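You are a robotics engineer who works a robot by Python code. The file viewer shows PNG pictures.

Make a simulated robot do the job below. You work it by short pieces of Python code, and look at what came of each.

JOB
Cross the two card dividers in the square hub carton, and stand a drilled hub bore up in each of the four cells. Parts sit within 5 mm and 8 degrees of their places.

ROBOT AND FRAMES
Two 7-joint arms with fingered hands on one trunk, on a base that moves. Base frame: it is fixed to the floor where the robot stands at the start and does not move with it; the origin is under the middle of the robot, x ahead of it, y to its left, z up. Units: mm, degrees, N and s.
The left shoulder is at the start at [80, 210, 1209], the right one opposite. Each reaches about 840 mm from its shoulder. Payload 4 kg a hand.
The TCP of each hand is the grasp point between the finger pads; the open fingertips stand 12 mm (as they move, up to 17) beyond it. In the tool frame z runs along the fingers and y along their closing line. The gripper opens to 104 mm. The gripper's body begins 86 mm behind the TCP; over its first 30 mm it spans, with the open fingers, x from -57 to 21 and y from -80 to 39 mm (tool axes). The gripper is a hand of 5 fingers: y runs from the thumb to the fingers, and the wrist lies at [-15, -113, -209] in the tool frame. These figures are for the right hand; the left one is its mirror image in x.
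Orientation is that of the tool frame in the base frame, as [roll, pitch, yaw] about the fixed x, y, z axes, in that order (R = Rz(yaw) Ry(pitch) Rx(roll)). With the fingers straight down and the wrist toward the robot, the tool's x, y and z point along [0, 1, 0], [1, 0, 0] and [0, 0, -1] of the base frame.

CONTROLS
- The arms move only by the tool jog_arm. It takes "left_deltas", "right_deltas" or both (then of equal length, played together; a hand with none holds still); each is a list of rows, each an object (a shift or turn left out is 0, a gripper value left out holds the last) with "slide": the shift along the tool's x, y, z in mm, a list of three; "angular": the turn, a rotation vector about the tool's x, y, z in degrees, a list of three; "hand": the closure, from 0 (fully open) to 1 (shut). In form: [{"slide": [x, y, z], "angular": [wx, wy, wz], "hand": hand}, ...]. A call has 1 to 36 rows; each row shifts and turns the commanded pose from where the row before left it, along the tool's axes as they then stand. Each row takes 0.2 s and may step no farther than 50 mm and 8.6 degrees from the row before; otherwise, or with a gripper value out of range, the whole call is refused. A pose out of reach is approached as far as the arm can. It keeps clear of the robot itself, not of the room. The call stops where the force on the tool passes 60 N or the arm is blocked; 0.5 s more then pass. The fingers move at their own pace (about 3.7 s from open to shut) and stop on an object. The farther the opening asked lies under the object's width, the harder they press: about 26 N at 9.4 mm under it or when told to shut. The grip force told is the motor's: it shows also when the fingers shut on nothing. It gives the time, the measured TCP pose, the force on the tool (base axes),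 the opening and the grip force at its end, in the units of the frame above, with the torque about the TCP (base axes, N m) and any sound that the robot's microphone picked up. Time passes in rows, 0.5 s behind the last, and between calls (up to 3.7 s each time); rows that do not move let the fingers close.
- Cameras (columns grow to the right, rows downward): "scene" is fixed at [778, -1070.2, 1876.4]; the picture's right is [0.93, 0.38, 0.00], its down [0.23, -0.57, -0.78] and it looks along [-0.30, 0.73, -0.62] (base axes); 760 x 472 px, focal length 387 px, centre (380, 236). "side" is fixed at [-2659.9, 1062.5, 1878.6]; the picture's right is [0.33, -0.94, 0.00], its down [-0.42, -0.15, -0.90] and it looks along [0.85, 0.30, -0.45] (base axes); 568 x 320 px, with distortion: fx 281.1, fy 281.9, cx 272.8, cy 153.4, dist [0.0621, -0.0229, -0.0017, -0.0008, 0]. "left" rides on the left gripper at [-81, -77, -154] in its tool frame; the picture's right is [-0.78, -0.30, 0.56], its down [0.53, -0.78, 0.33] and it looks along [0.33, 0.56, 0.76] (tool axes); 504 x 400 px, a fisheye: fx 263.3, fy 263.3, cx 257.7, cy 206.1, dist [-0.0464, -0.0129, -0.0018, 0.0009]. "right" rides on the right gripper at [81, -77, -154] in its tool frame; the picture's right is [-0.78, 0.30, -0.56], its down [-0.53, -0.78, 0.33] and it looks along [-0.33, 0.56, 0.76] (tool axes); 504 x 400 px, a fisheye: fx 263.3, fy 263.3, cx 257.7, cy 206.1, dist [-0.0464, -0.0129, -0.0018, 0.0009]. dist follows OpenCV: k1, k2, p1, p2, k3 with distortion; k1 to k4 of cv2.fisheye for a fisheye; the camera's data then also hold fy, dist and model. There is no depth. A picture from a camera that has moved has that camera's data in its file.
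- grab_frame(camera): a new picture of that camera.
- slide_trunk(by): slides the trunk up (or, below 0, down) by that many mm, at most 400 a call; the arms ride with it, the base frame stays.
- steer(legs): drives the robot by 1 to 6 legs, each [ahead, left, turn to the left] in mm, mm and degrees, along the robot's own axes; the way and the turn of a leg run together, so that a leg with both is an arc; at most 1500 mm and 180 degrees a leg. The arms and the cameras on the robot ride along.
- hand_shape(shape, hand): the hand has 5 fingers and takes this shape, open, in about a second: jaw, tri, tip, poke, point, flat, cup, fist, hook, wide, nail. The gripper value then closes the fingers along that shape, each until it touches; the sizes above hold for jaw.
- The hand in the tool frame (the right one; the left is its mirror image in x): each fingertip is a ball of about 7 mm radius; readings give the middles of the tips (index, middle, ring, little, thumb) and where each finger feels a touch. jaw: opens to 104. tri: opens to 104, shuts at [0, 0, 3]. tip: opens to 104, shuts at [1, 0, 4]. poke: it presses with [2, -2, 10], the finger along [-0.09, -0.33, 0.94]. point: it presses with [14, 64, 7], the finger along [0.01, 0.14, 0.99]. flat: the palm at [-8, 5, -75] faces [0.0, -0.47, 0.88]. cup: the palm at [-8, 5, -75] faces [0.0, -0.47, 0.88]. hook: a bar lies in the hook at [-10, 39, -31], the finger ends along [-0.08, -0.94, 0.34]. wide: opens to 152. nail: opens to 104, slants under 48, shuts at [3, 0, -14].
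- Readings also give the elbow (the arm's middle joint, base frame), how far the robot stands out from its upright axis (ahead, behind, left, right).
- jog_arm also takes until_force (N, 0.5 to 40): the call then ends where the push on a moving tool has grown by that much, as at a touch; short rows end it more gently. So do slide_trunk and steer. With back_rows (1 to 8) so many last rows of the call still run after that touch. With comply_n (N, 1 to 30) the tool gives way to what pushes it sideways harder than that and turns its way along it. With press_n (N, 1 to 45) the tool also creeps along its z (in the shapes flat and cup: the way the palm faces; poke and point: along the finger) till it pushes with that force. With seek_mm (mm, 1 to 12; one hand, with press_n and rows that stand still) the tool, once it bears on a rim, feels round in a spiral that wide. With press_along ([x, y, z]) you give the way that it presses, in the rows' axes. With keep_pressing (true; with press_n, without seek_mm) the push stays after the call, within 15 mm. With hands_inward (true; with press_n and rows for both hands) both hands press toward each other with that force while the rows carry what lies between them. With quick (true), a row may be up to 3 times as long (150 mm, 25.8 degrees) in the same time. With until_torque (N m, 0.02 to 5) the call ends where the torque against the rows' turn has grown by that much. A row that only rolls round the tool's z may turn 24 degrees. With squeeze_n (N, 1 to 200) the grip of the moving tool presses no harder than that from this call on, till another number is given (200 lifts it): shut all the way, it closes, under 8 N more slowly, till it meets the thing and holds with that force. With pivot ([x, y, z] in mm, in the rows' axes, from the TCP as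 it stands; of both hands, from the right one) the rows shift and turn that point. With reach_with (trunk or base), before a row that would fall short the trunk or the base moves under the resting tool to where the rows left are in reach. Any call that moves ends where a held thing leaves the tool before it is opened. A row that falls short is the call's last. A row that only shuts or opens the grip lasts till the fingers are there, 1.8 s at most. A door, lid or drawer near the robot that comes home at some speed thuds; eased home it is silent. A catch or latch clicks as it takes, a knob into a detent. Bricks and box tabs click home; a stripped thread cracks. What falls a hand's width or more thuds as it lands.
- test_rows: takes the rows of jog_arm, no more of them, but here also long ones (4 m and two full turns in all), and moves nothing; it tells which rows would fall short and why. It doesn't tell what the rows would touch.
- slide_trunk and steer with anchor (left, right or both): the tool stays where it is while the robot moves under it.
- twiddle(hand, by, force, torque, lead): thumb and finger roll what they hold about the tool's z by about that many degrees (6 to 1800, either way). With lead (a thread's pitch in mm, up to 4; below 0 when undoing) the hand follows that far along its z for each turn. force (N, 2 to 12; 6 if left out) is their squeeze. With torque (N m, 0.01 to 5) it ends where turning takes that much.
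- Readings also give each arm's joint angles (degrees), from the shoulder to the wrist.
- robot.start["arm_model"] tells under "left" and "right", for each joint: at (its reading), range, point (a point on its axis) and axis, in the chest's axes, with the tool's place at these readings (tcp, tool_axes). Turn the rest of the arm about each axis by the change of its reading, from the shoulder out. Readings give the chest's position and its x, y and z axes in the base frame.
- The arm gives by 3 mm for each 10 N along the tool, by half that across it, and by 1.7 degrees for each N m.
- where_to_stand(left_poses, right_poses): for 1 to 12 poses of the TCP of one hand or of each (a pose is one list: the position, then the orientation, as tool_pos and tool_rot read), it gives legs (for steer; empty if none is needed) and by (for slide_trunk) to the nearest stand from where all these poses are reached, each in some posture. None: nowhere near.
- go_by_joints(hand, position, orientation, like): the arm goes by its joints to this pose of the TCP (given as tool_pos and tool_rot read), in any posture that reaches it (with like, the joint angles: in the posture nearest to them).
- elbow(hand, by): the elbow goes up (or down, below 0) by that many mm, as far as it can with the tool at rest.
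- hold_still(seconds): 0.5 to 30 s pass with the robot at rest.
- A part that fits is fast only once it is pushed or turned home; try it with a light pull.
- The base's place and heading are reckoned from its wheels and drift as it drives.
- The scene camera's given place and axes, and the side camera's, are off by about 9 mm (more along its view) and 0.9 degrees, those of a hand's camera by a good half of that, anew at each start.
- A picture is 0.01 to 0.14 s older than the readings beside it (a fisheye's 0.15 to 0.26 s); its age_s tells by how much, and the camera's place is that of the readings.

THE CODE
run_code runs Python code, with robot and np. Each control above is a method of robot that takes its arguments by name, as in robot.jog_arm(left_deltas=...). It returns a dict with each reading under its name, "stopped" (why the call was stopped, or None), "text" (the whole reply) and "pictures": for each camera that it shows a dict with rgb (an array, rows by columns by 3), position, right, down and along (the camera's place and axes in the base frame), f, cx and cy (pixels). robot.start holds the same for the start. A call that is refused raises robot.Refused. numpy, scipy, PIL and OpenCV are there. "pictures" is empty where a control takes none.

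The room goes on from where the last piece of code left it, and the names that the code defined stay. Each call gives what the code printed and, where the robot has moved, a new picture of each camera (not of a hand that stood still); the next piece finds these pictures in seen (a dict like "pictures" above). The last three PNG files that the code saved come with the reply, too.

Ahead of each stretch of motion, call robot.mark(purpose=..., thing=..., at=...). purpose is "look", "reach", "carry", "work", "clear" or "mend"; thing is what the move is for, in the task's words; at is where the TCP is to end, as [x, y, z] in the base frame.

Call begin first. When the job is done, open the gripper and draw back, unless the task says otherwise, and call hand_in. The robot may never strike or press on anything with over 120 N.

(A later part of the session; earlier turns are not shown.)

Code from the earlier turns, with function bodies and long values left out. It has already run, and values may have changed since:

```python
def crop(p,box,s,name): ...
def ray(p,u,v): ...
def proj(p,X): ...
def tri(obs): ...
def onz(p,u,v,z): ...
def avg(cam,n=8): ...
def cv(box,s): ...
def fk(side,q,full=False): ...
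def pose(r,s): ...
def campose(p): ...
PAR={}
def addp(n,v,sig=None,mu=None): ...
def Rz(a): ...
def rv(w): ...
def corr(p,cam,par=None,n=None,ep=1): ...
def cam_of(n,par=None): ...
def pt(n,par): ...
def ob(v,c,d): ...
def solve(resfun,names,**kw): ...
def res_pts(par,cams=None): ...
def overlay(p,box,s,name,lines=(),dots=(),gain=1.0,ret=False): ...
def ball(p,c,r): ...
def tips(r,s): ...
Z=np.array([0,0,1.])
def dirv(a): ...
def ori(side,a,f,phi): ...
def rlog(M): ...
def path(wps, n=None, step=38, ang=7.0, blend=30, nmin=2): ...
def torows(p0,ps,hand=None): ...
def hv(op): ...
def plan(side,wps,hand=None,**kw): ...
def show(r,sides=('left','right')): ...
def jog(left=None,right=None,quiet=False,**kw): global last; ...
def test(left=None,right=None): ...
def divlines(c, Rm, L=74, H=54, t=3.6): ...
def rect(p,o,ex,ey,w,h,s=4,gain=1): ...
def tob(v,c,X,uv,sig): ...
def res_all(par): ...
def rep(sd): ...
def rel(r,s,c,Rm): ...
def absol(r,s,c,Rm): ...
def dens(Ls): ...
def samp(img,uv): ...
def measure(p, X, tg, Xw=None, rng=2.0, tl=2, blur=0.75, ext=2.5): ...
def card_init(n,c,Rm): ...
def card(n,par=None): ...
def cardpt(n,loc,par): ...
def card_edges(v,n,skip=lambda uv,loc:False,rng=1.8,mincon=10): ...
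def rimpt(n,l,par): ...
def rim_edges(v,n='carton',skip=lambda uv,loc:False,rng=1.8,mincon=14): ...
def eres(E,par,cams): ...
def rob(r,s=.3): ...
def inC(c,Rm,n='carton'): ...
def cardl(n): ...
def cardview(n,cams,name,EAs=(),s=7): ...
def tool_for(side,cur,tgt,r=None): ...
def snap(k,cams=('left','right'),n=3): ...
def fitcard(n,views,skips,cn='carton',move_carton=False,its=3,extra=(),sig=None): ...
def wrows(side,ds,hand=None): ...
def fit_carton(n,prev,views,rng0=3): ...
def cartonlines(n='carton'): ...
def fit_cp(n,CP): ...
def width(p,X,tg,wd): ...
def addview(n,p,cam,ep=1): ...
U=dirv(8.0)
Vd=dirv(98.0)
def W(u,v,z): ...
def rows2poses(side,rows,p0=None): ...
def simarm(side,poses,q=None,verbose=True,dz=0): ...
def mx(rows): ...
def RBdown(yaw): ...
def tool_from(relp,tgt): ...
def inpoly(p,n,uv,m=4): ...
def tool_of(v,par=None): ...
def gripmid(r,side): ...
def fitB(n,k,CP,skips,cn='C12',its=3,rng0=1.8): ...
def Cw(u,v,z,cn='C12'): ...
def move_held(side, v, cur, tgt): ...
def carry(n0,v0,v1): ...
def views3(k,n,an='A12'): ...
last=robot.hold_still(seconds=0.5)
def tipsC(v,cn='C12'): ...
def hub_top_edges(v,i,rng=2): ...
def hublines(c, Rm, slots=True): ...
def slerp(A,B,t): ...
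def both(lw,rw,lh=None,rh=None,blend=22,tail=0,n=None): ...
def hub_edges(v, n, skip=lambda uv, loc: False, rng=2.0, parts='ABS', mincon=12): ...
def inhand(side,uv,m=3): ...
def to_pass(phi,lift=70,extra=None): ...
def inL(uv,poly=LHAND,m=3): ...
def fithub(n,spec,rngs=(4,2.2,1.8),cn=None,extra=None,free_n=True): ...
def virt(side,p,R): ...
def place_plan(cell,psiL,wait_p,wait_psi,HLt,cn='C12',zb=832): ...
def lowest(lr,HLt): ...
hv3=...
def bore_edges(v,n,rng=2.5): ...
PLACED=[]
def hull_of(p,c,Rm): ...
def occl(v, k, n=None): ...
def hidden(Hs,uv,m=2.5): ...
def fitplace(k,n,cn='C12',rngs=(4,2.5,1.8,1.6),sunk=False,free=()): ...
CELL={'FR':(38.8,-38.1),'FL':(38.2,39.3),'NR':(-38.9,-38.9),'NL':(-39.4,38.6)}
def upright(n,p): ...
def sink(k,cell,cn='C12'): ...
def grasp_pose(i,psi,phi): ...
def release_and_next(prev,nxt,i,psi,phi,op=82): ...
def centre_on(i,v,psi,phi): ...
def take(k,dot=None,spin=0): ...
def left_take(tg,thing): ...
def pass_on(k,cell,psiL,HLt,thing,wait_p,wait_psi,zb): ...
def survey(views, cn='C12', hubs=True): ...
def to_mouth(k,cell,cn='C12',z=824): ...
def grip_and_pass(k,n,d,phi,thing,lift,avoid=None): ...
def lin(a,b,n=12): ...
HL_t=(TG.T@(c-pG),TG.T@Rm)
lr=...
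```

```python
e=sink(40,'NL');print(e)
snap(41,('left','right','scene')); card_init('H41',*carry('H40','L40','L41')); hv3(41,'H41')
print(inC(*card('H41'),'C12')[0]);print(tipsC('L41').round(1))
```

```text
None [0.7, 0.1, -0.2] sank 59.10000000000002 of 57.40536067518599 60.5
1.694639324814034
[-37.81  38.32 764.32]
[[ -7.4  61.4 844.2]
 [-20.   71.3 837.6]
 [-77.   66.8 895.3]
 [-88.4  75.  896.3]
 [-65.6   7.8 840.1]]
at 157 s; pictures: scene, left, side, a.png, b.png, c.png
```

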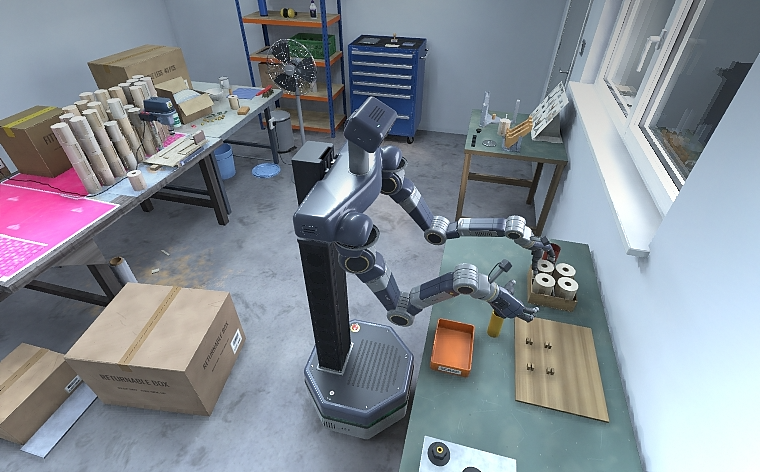

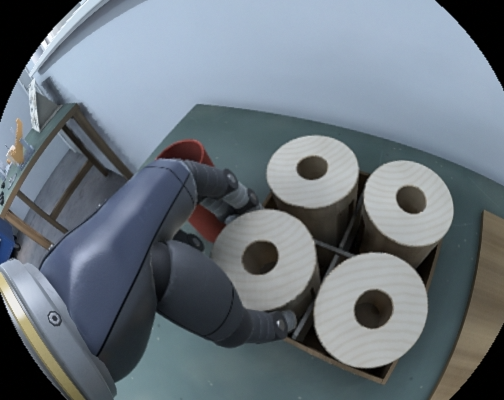

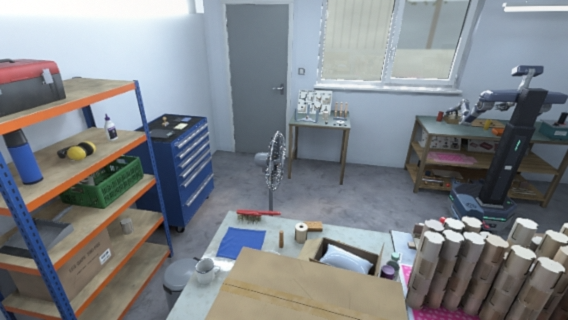

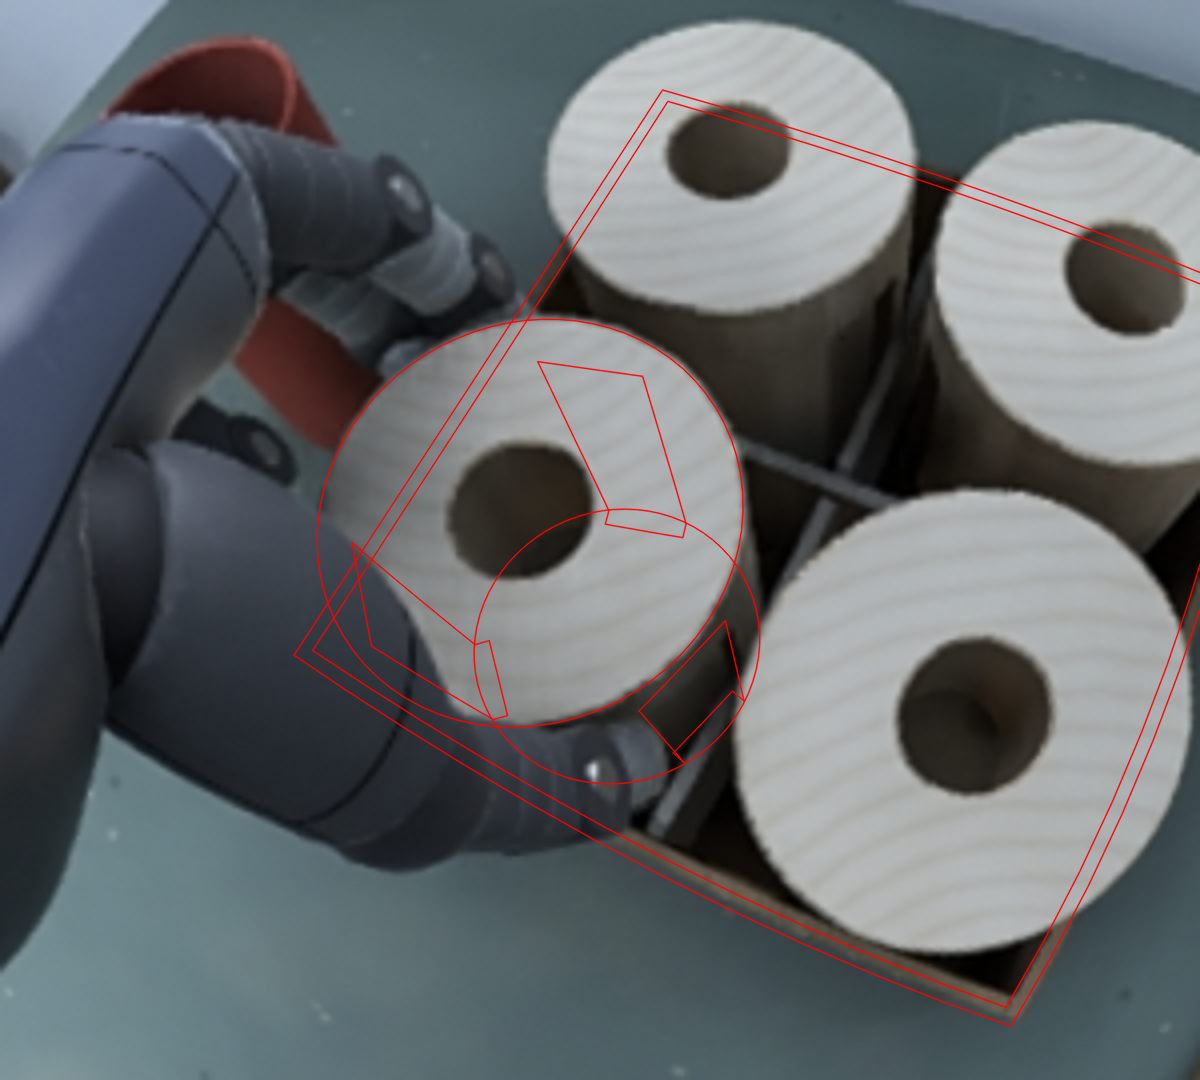

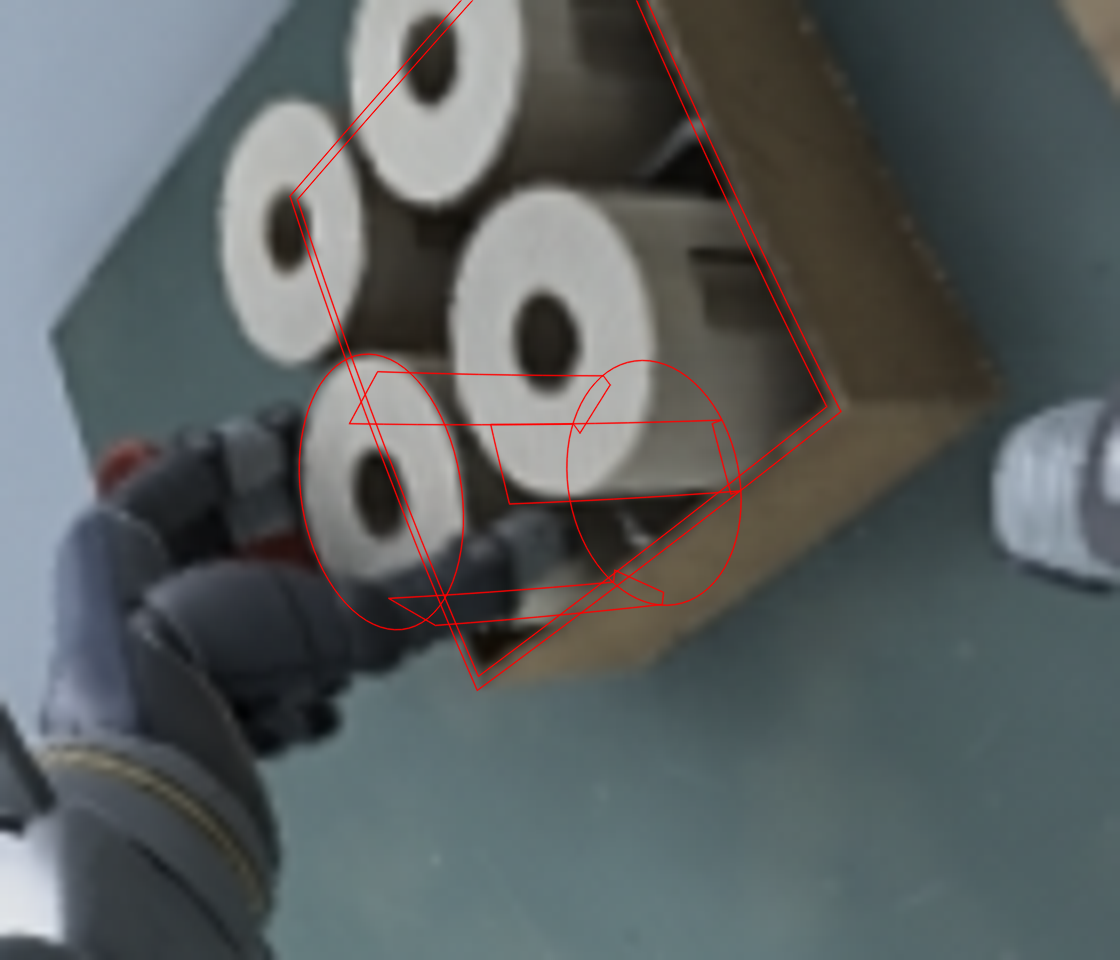

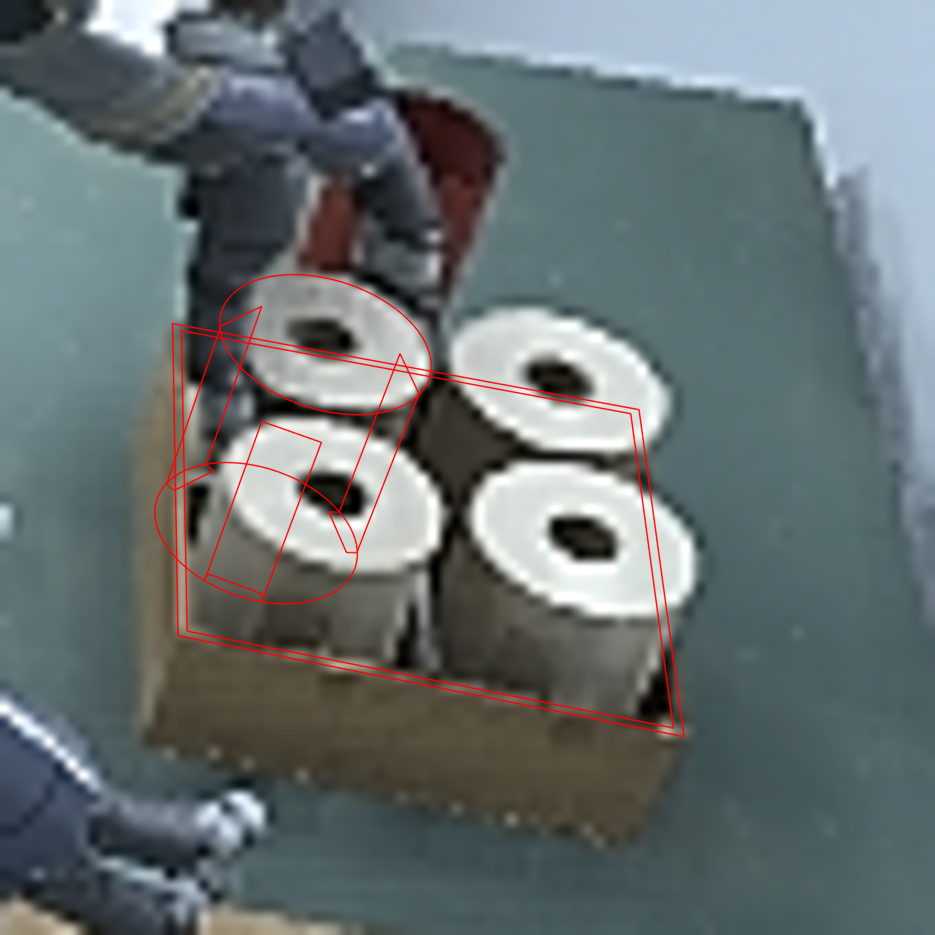

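```python
fitplace(41,'H41',rngs=(3,2,1.6))
print(last['left_contact_force'],last.get('left_mean force'),last['left_moment'])
tl,Tl=pose(last,'left')
for dd in ([-60,70,150],[-80,80,160],[-50,90,160]):
    pe=tl+dd[0]*U+dd[1]*Vd+dd[2]*Z
    print(pe,proj(virt('left',pe,Tl),np.array([Cw(a,b,820) for a in (-79,79) for b in (-79,79)])).round().tolist())
```

```text
[('L41', 31, 0.16), ('L41', 8, 0.08), ('R41', 28, 0.09), ('R41', 8, 0.15), ('S41', 8, 0.2), ('L41', 24, 0.1)]
H41 [ 1.85  2.52 -1.9  -0.26  0.89  0.  ] [0.88 0.99 0.56 0.59 0.42 0.01]
borer [11.74] [0.08]
n_L41 [-1.35  0.96 -0.81 -0.06 -0.04  0.05] [0.45 0.48 0.4  0.11 0.11 0.11]
n_R41 [-0.87  0.76 -0.21 -0.08 -0.1  -0.01] [0.75 0.78 0.93 0.09 0.09 0.11]
bottom [-40.71  37.14 766.19] top [-40.38  37.41 860.69] lean deg [0.2  0.17]
[0.7, 0.1, -0.2] None [-0.02, -0.01, 0.0]
[886.64 234.27 991.8 ] [[420.0, 337.0], [318.0, 295.0], [450.0, 236.0], [362.0, 201.0]]
[ 865.44  241.39 1001.8 ] [[428.0, 325.0], [331.0, 286.0], [455.0, 230.0], [371.0, 196.0]]
[ 893.76  255.47 1001.8 ] [[426.0, 347.0], [329.0, 308.0], [457.0, 248.0], [372.0, 214.0]]
at 157 s; pictures: none, as the robot has not moved
```

```python
r=jog(left=wrows('left',[Rz(PAR['C12'][2])@np.array([.3,.5,-1.3])]),quiet=True);print(r['stopped'],r['left_contact_force'])
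tl,Tl=pose(last,'left');pe=tl-85*U+70*Vd+160*Z
robot.mark(purpose="clear",thing="fourth drilled hub",at=[float(x) for x in pe])
r=jog(left=[{'slide':[0,-1.5,0],'hand':hv(78)},{},{}],quiet=True);print(r['stopped'],r['left_opening'],r['left_contact_force'],r.get('left_touch'))
if not r['stopped'] and not r.get('left_touch'):
    tl,Tl=pose(last,'left');lw=[(tl+62*Z,Tl),(pe,Tl)];n=len(plan('left',lw,blend=22))
    lr=plan('left',lw,[None]*4+[hv(96)]*(n-4),blend=22,n=n)+[{},{}]
    print(np.array([p_-tl for p_,_ in rows2poses('left',lr)]).round().T)
    tt=robot.test_rows(left_deltas=lr)['text'];print(tt.split('\n')[0])
    if tt.startswith('every row'):
        r=jog(left=lr,quiet=True);print(r['stopped'],r['left_opening'],r['left_contact_force'])
        snap(42,('left','right','scene'))
```

```text
None [0.4, 0.4, -0.4]
None 77.7 [-0.1, 0.2, 0.4] None
[[ -0.   0.  -8. -28. -49. -69. -85. -93. -93. -93.]
 [  0.  -0.   5.  18.  31.  44.  54.  59.  59.  59.]
 [ 13.  38.  69.  92. 114. 136. 153. 162. 162. 162.]]
every row is in reach
None 96.2 [-0.8, 0.5, -0.1]
at 161 s; pictures: scene, left, side
```

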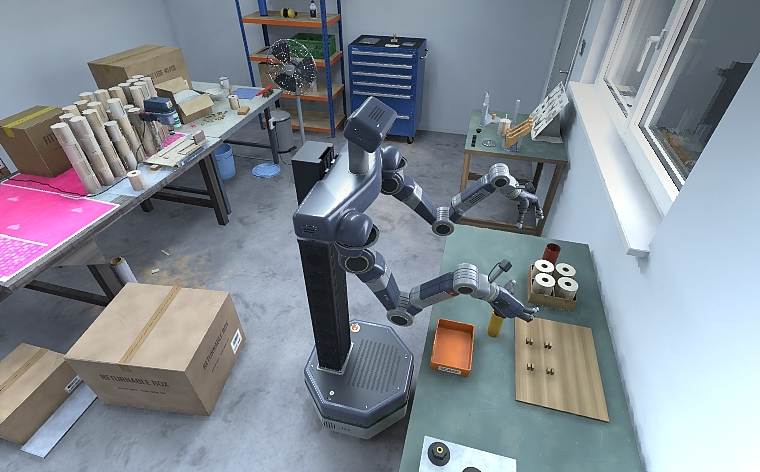

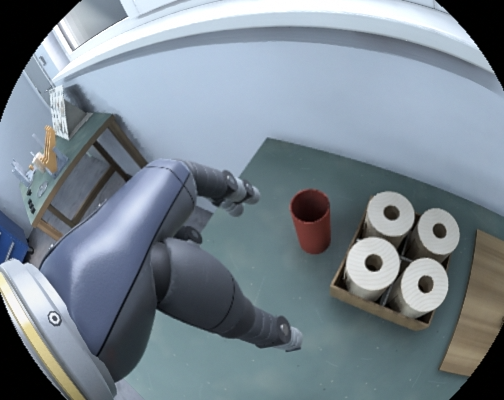

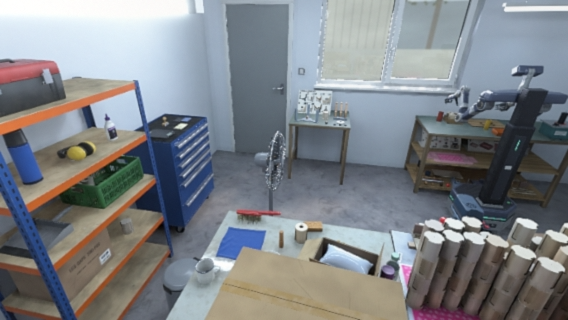

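```python
card_init('P4',Cw(*CELL['NL'],765.5),upright('H41',0)[1]); PLACED.append('P4')
survey(['L42','R42','S42'])
overlay(cam_of('L42'),(280,170,480,345),6,'a.png',[])
from PIL import Image
s0=robot.start['pictures']['scene']['rgb'];s1=cam_of('S42')['rgb']
box=(slice(220,472),slice(400,650))
Image.fromarray(np.hstack([np.asarray(s0)[box],np.asarray(s1)[box]]).astype('uint8')).resize((1500,756),Image.LANCZOS).save('b.png')
overlay(cam_of('R42'),(115,225,240,345),8,'c.png',[])
print(PAR['C12'],last['left_tool_pos'],last['right_tool_pos'],last['left_opening'],last['right_opening'])
```

```text
[('L42', 7, 0.09), ('L42', 2, 0.01), ('L42', 53, 0.1), ('L42', 24, 0.25), ('L42', 51, 0.15), ('L42', 20, 0.23), ('L42', 52, 0.14), ('L42', 24, 0.16), ('L42', 48, 0.1), ('L42', 24, 0.25), ('R42', 11, 0.05), ('R42', 3, 0.03), ('R42', 51, 0.06), ('R42', 24, 0.35), ('R42', 54, 0.11), ('R42', 24, 0.26), ('R42', 45, 0.14), ('R42', 24, 0.27), ('R42', 50, 0.1), ('R42', 24, 0.28), ('S42', 36, 0.11), ('S42', 33, 0.14), ('S42', 34, 0.05), ('S42', 30, 0.13)]
cross (B u, B yaw, A v, A yaw) [-0.63  0.99  0.64  0.92] [2.27 2.02 2.11 2.  ]
P1 [ 39.61 -38.38 765.3 ] [0.39 0.44 0.46]
P2 [-39.2  -39.68 765.18] [0.33 0.42 0.42]
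P3 [ 37.29  38.68 765.35] [0.39 0.45 0.48]
P4 [-39.19  37.3  765.6 ] [0.34 0.43 0.45]
[999.62 135.25   5.65] [862.6, 231.2, 1002.9] [880.3, -166.1, 997.8] 96.2 86.6
at 161 s; pictures: a.png, b.png, c.png
```

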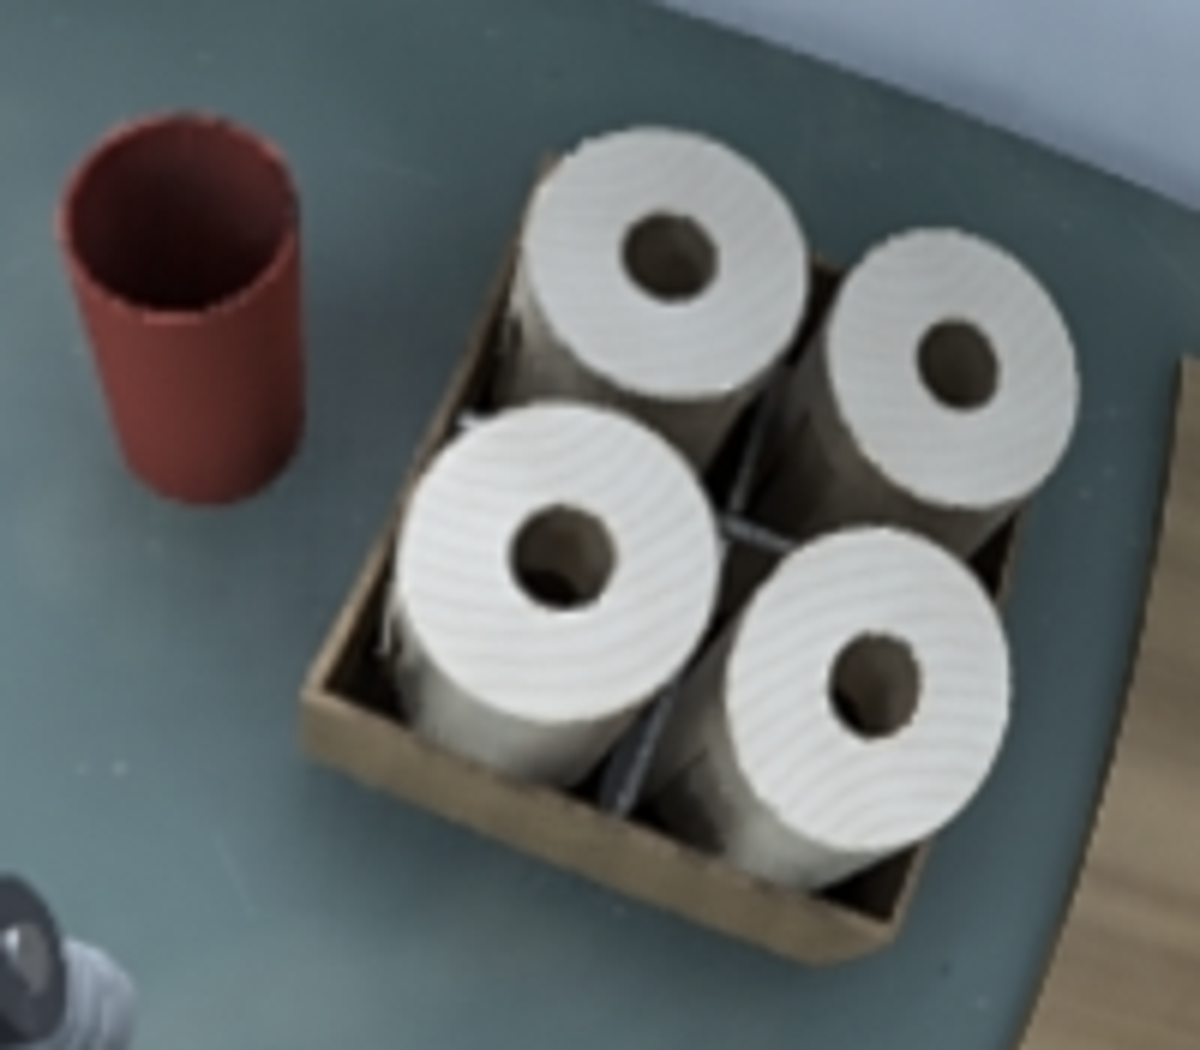

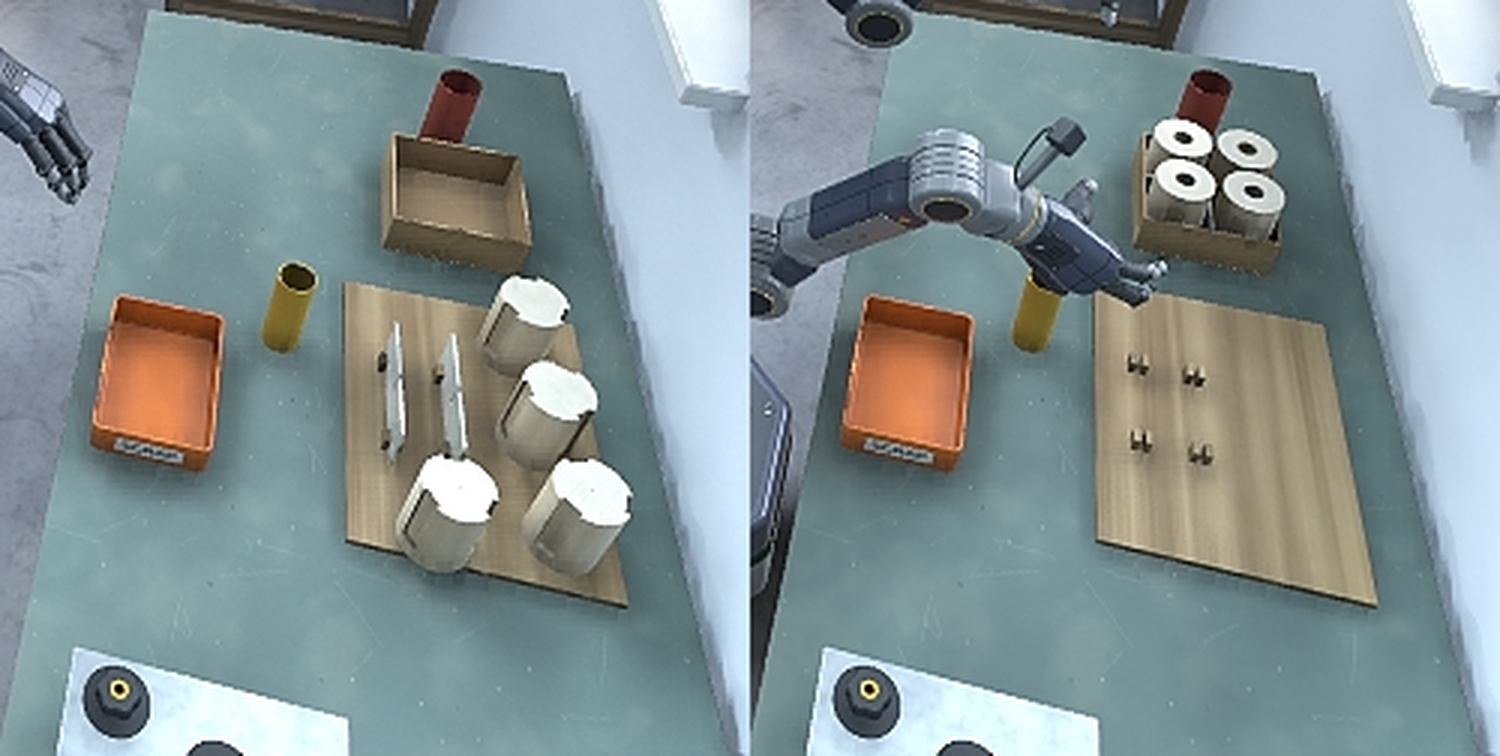

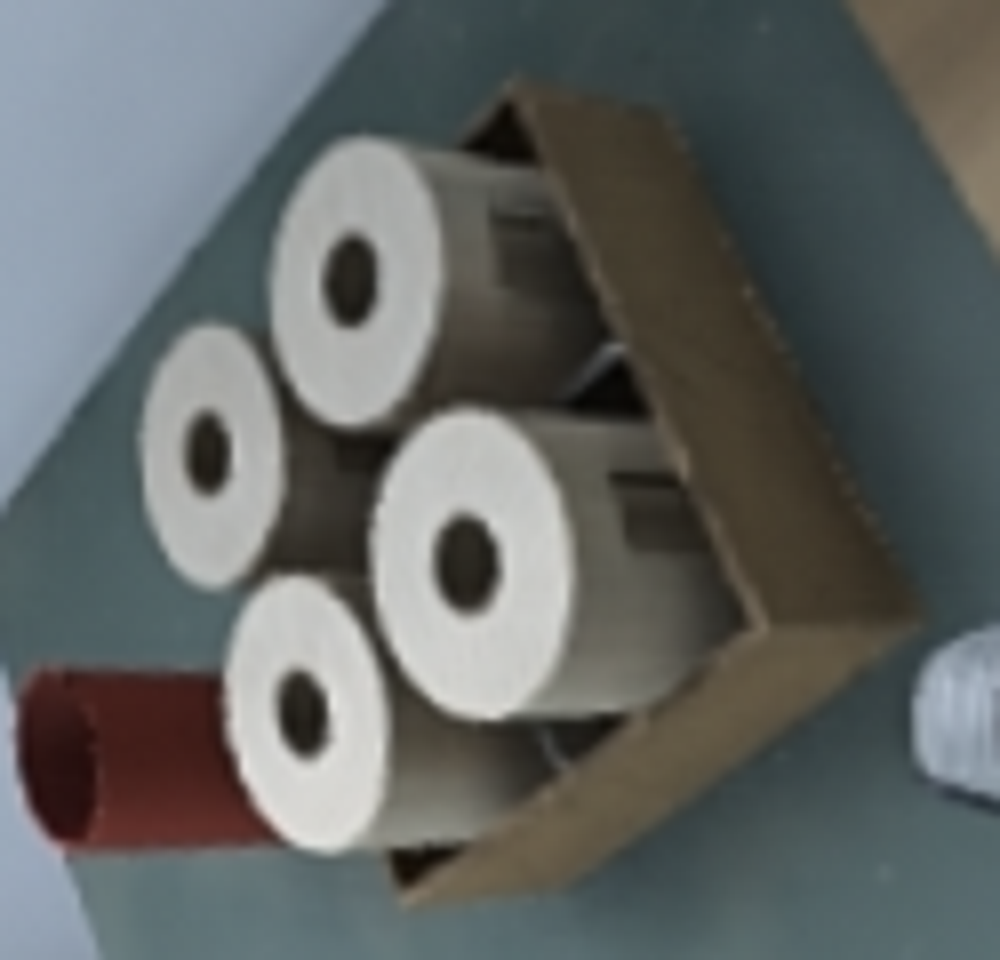

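Request:
hand_in()

```text
Handed in.
```

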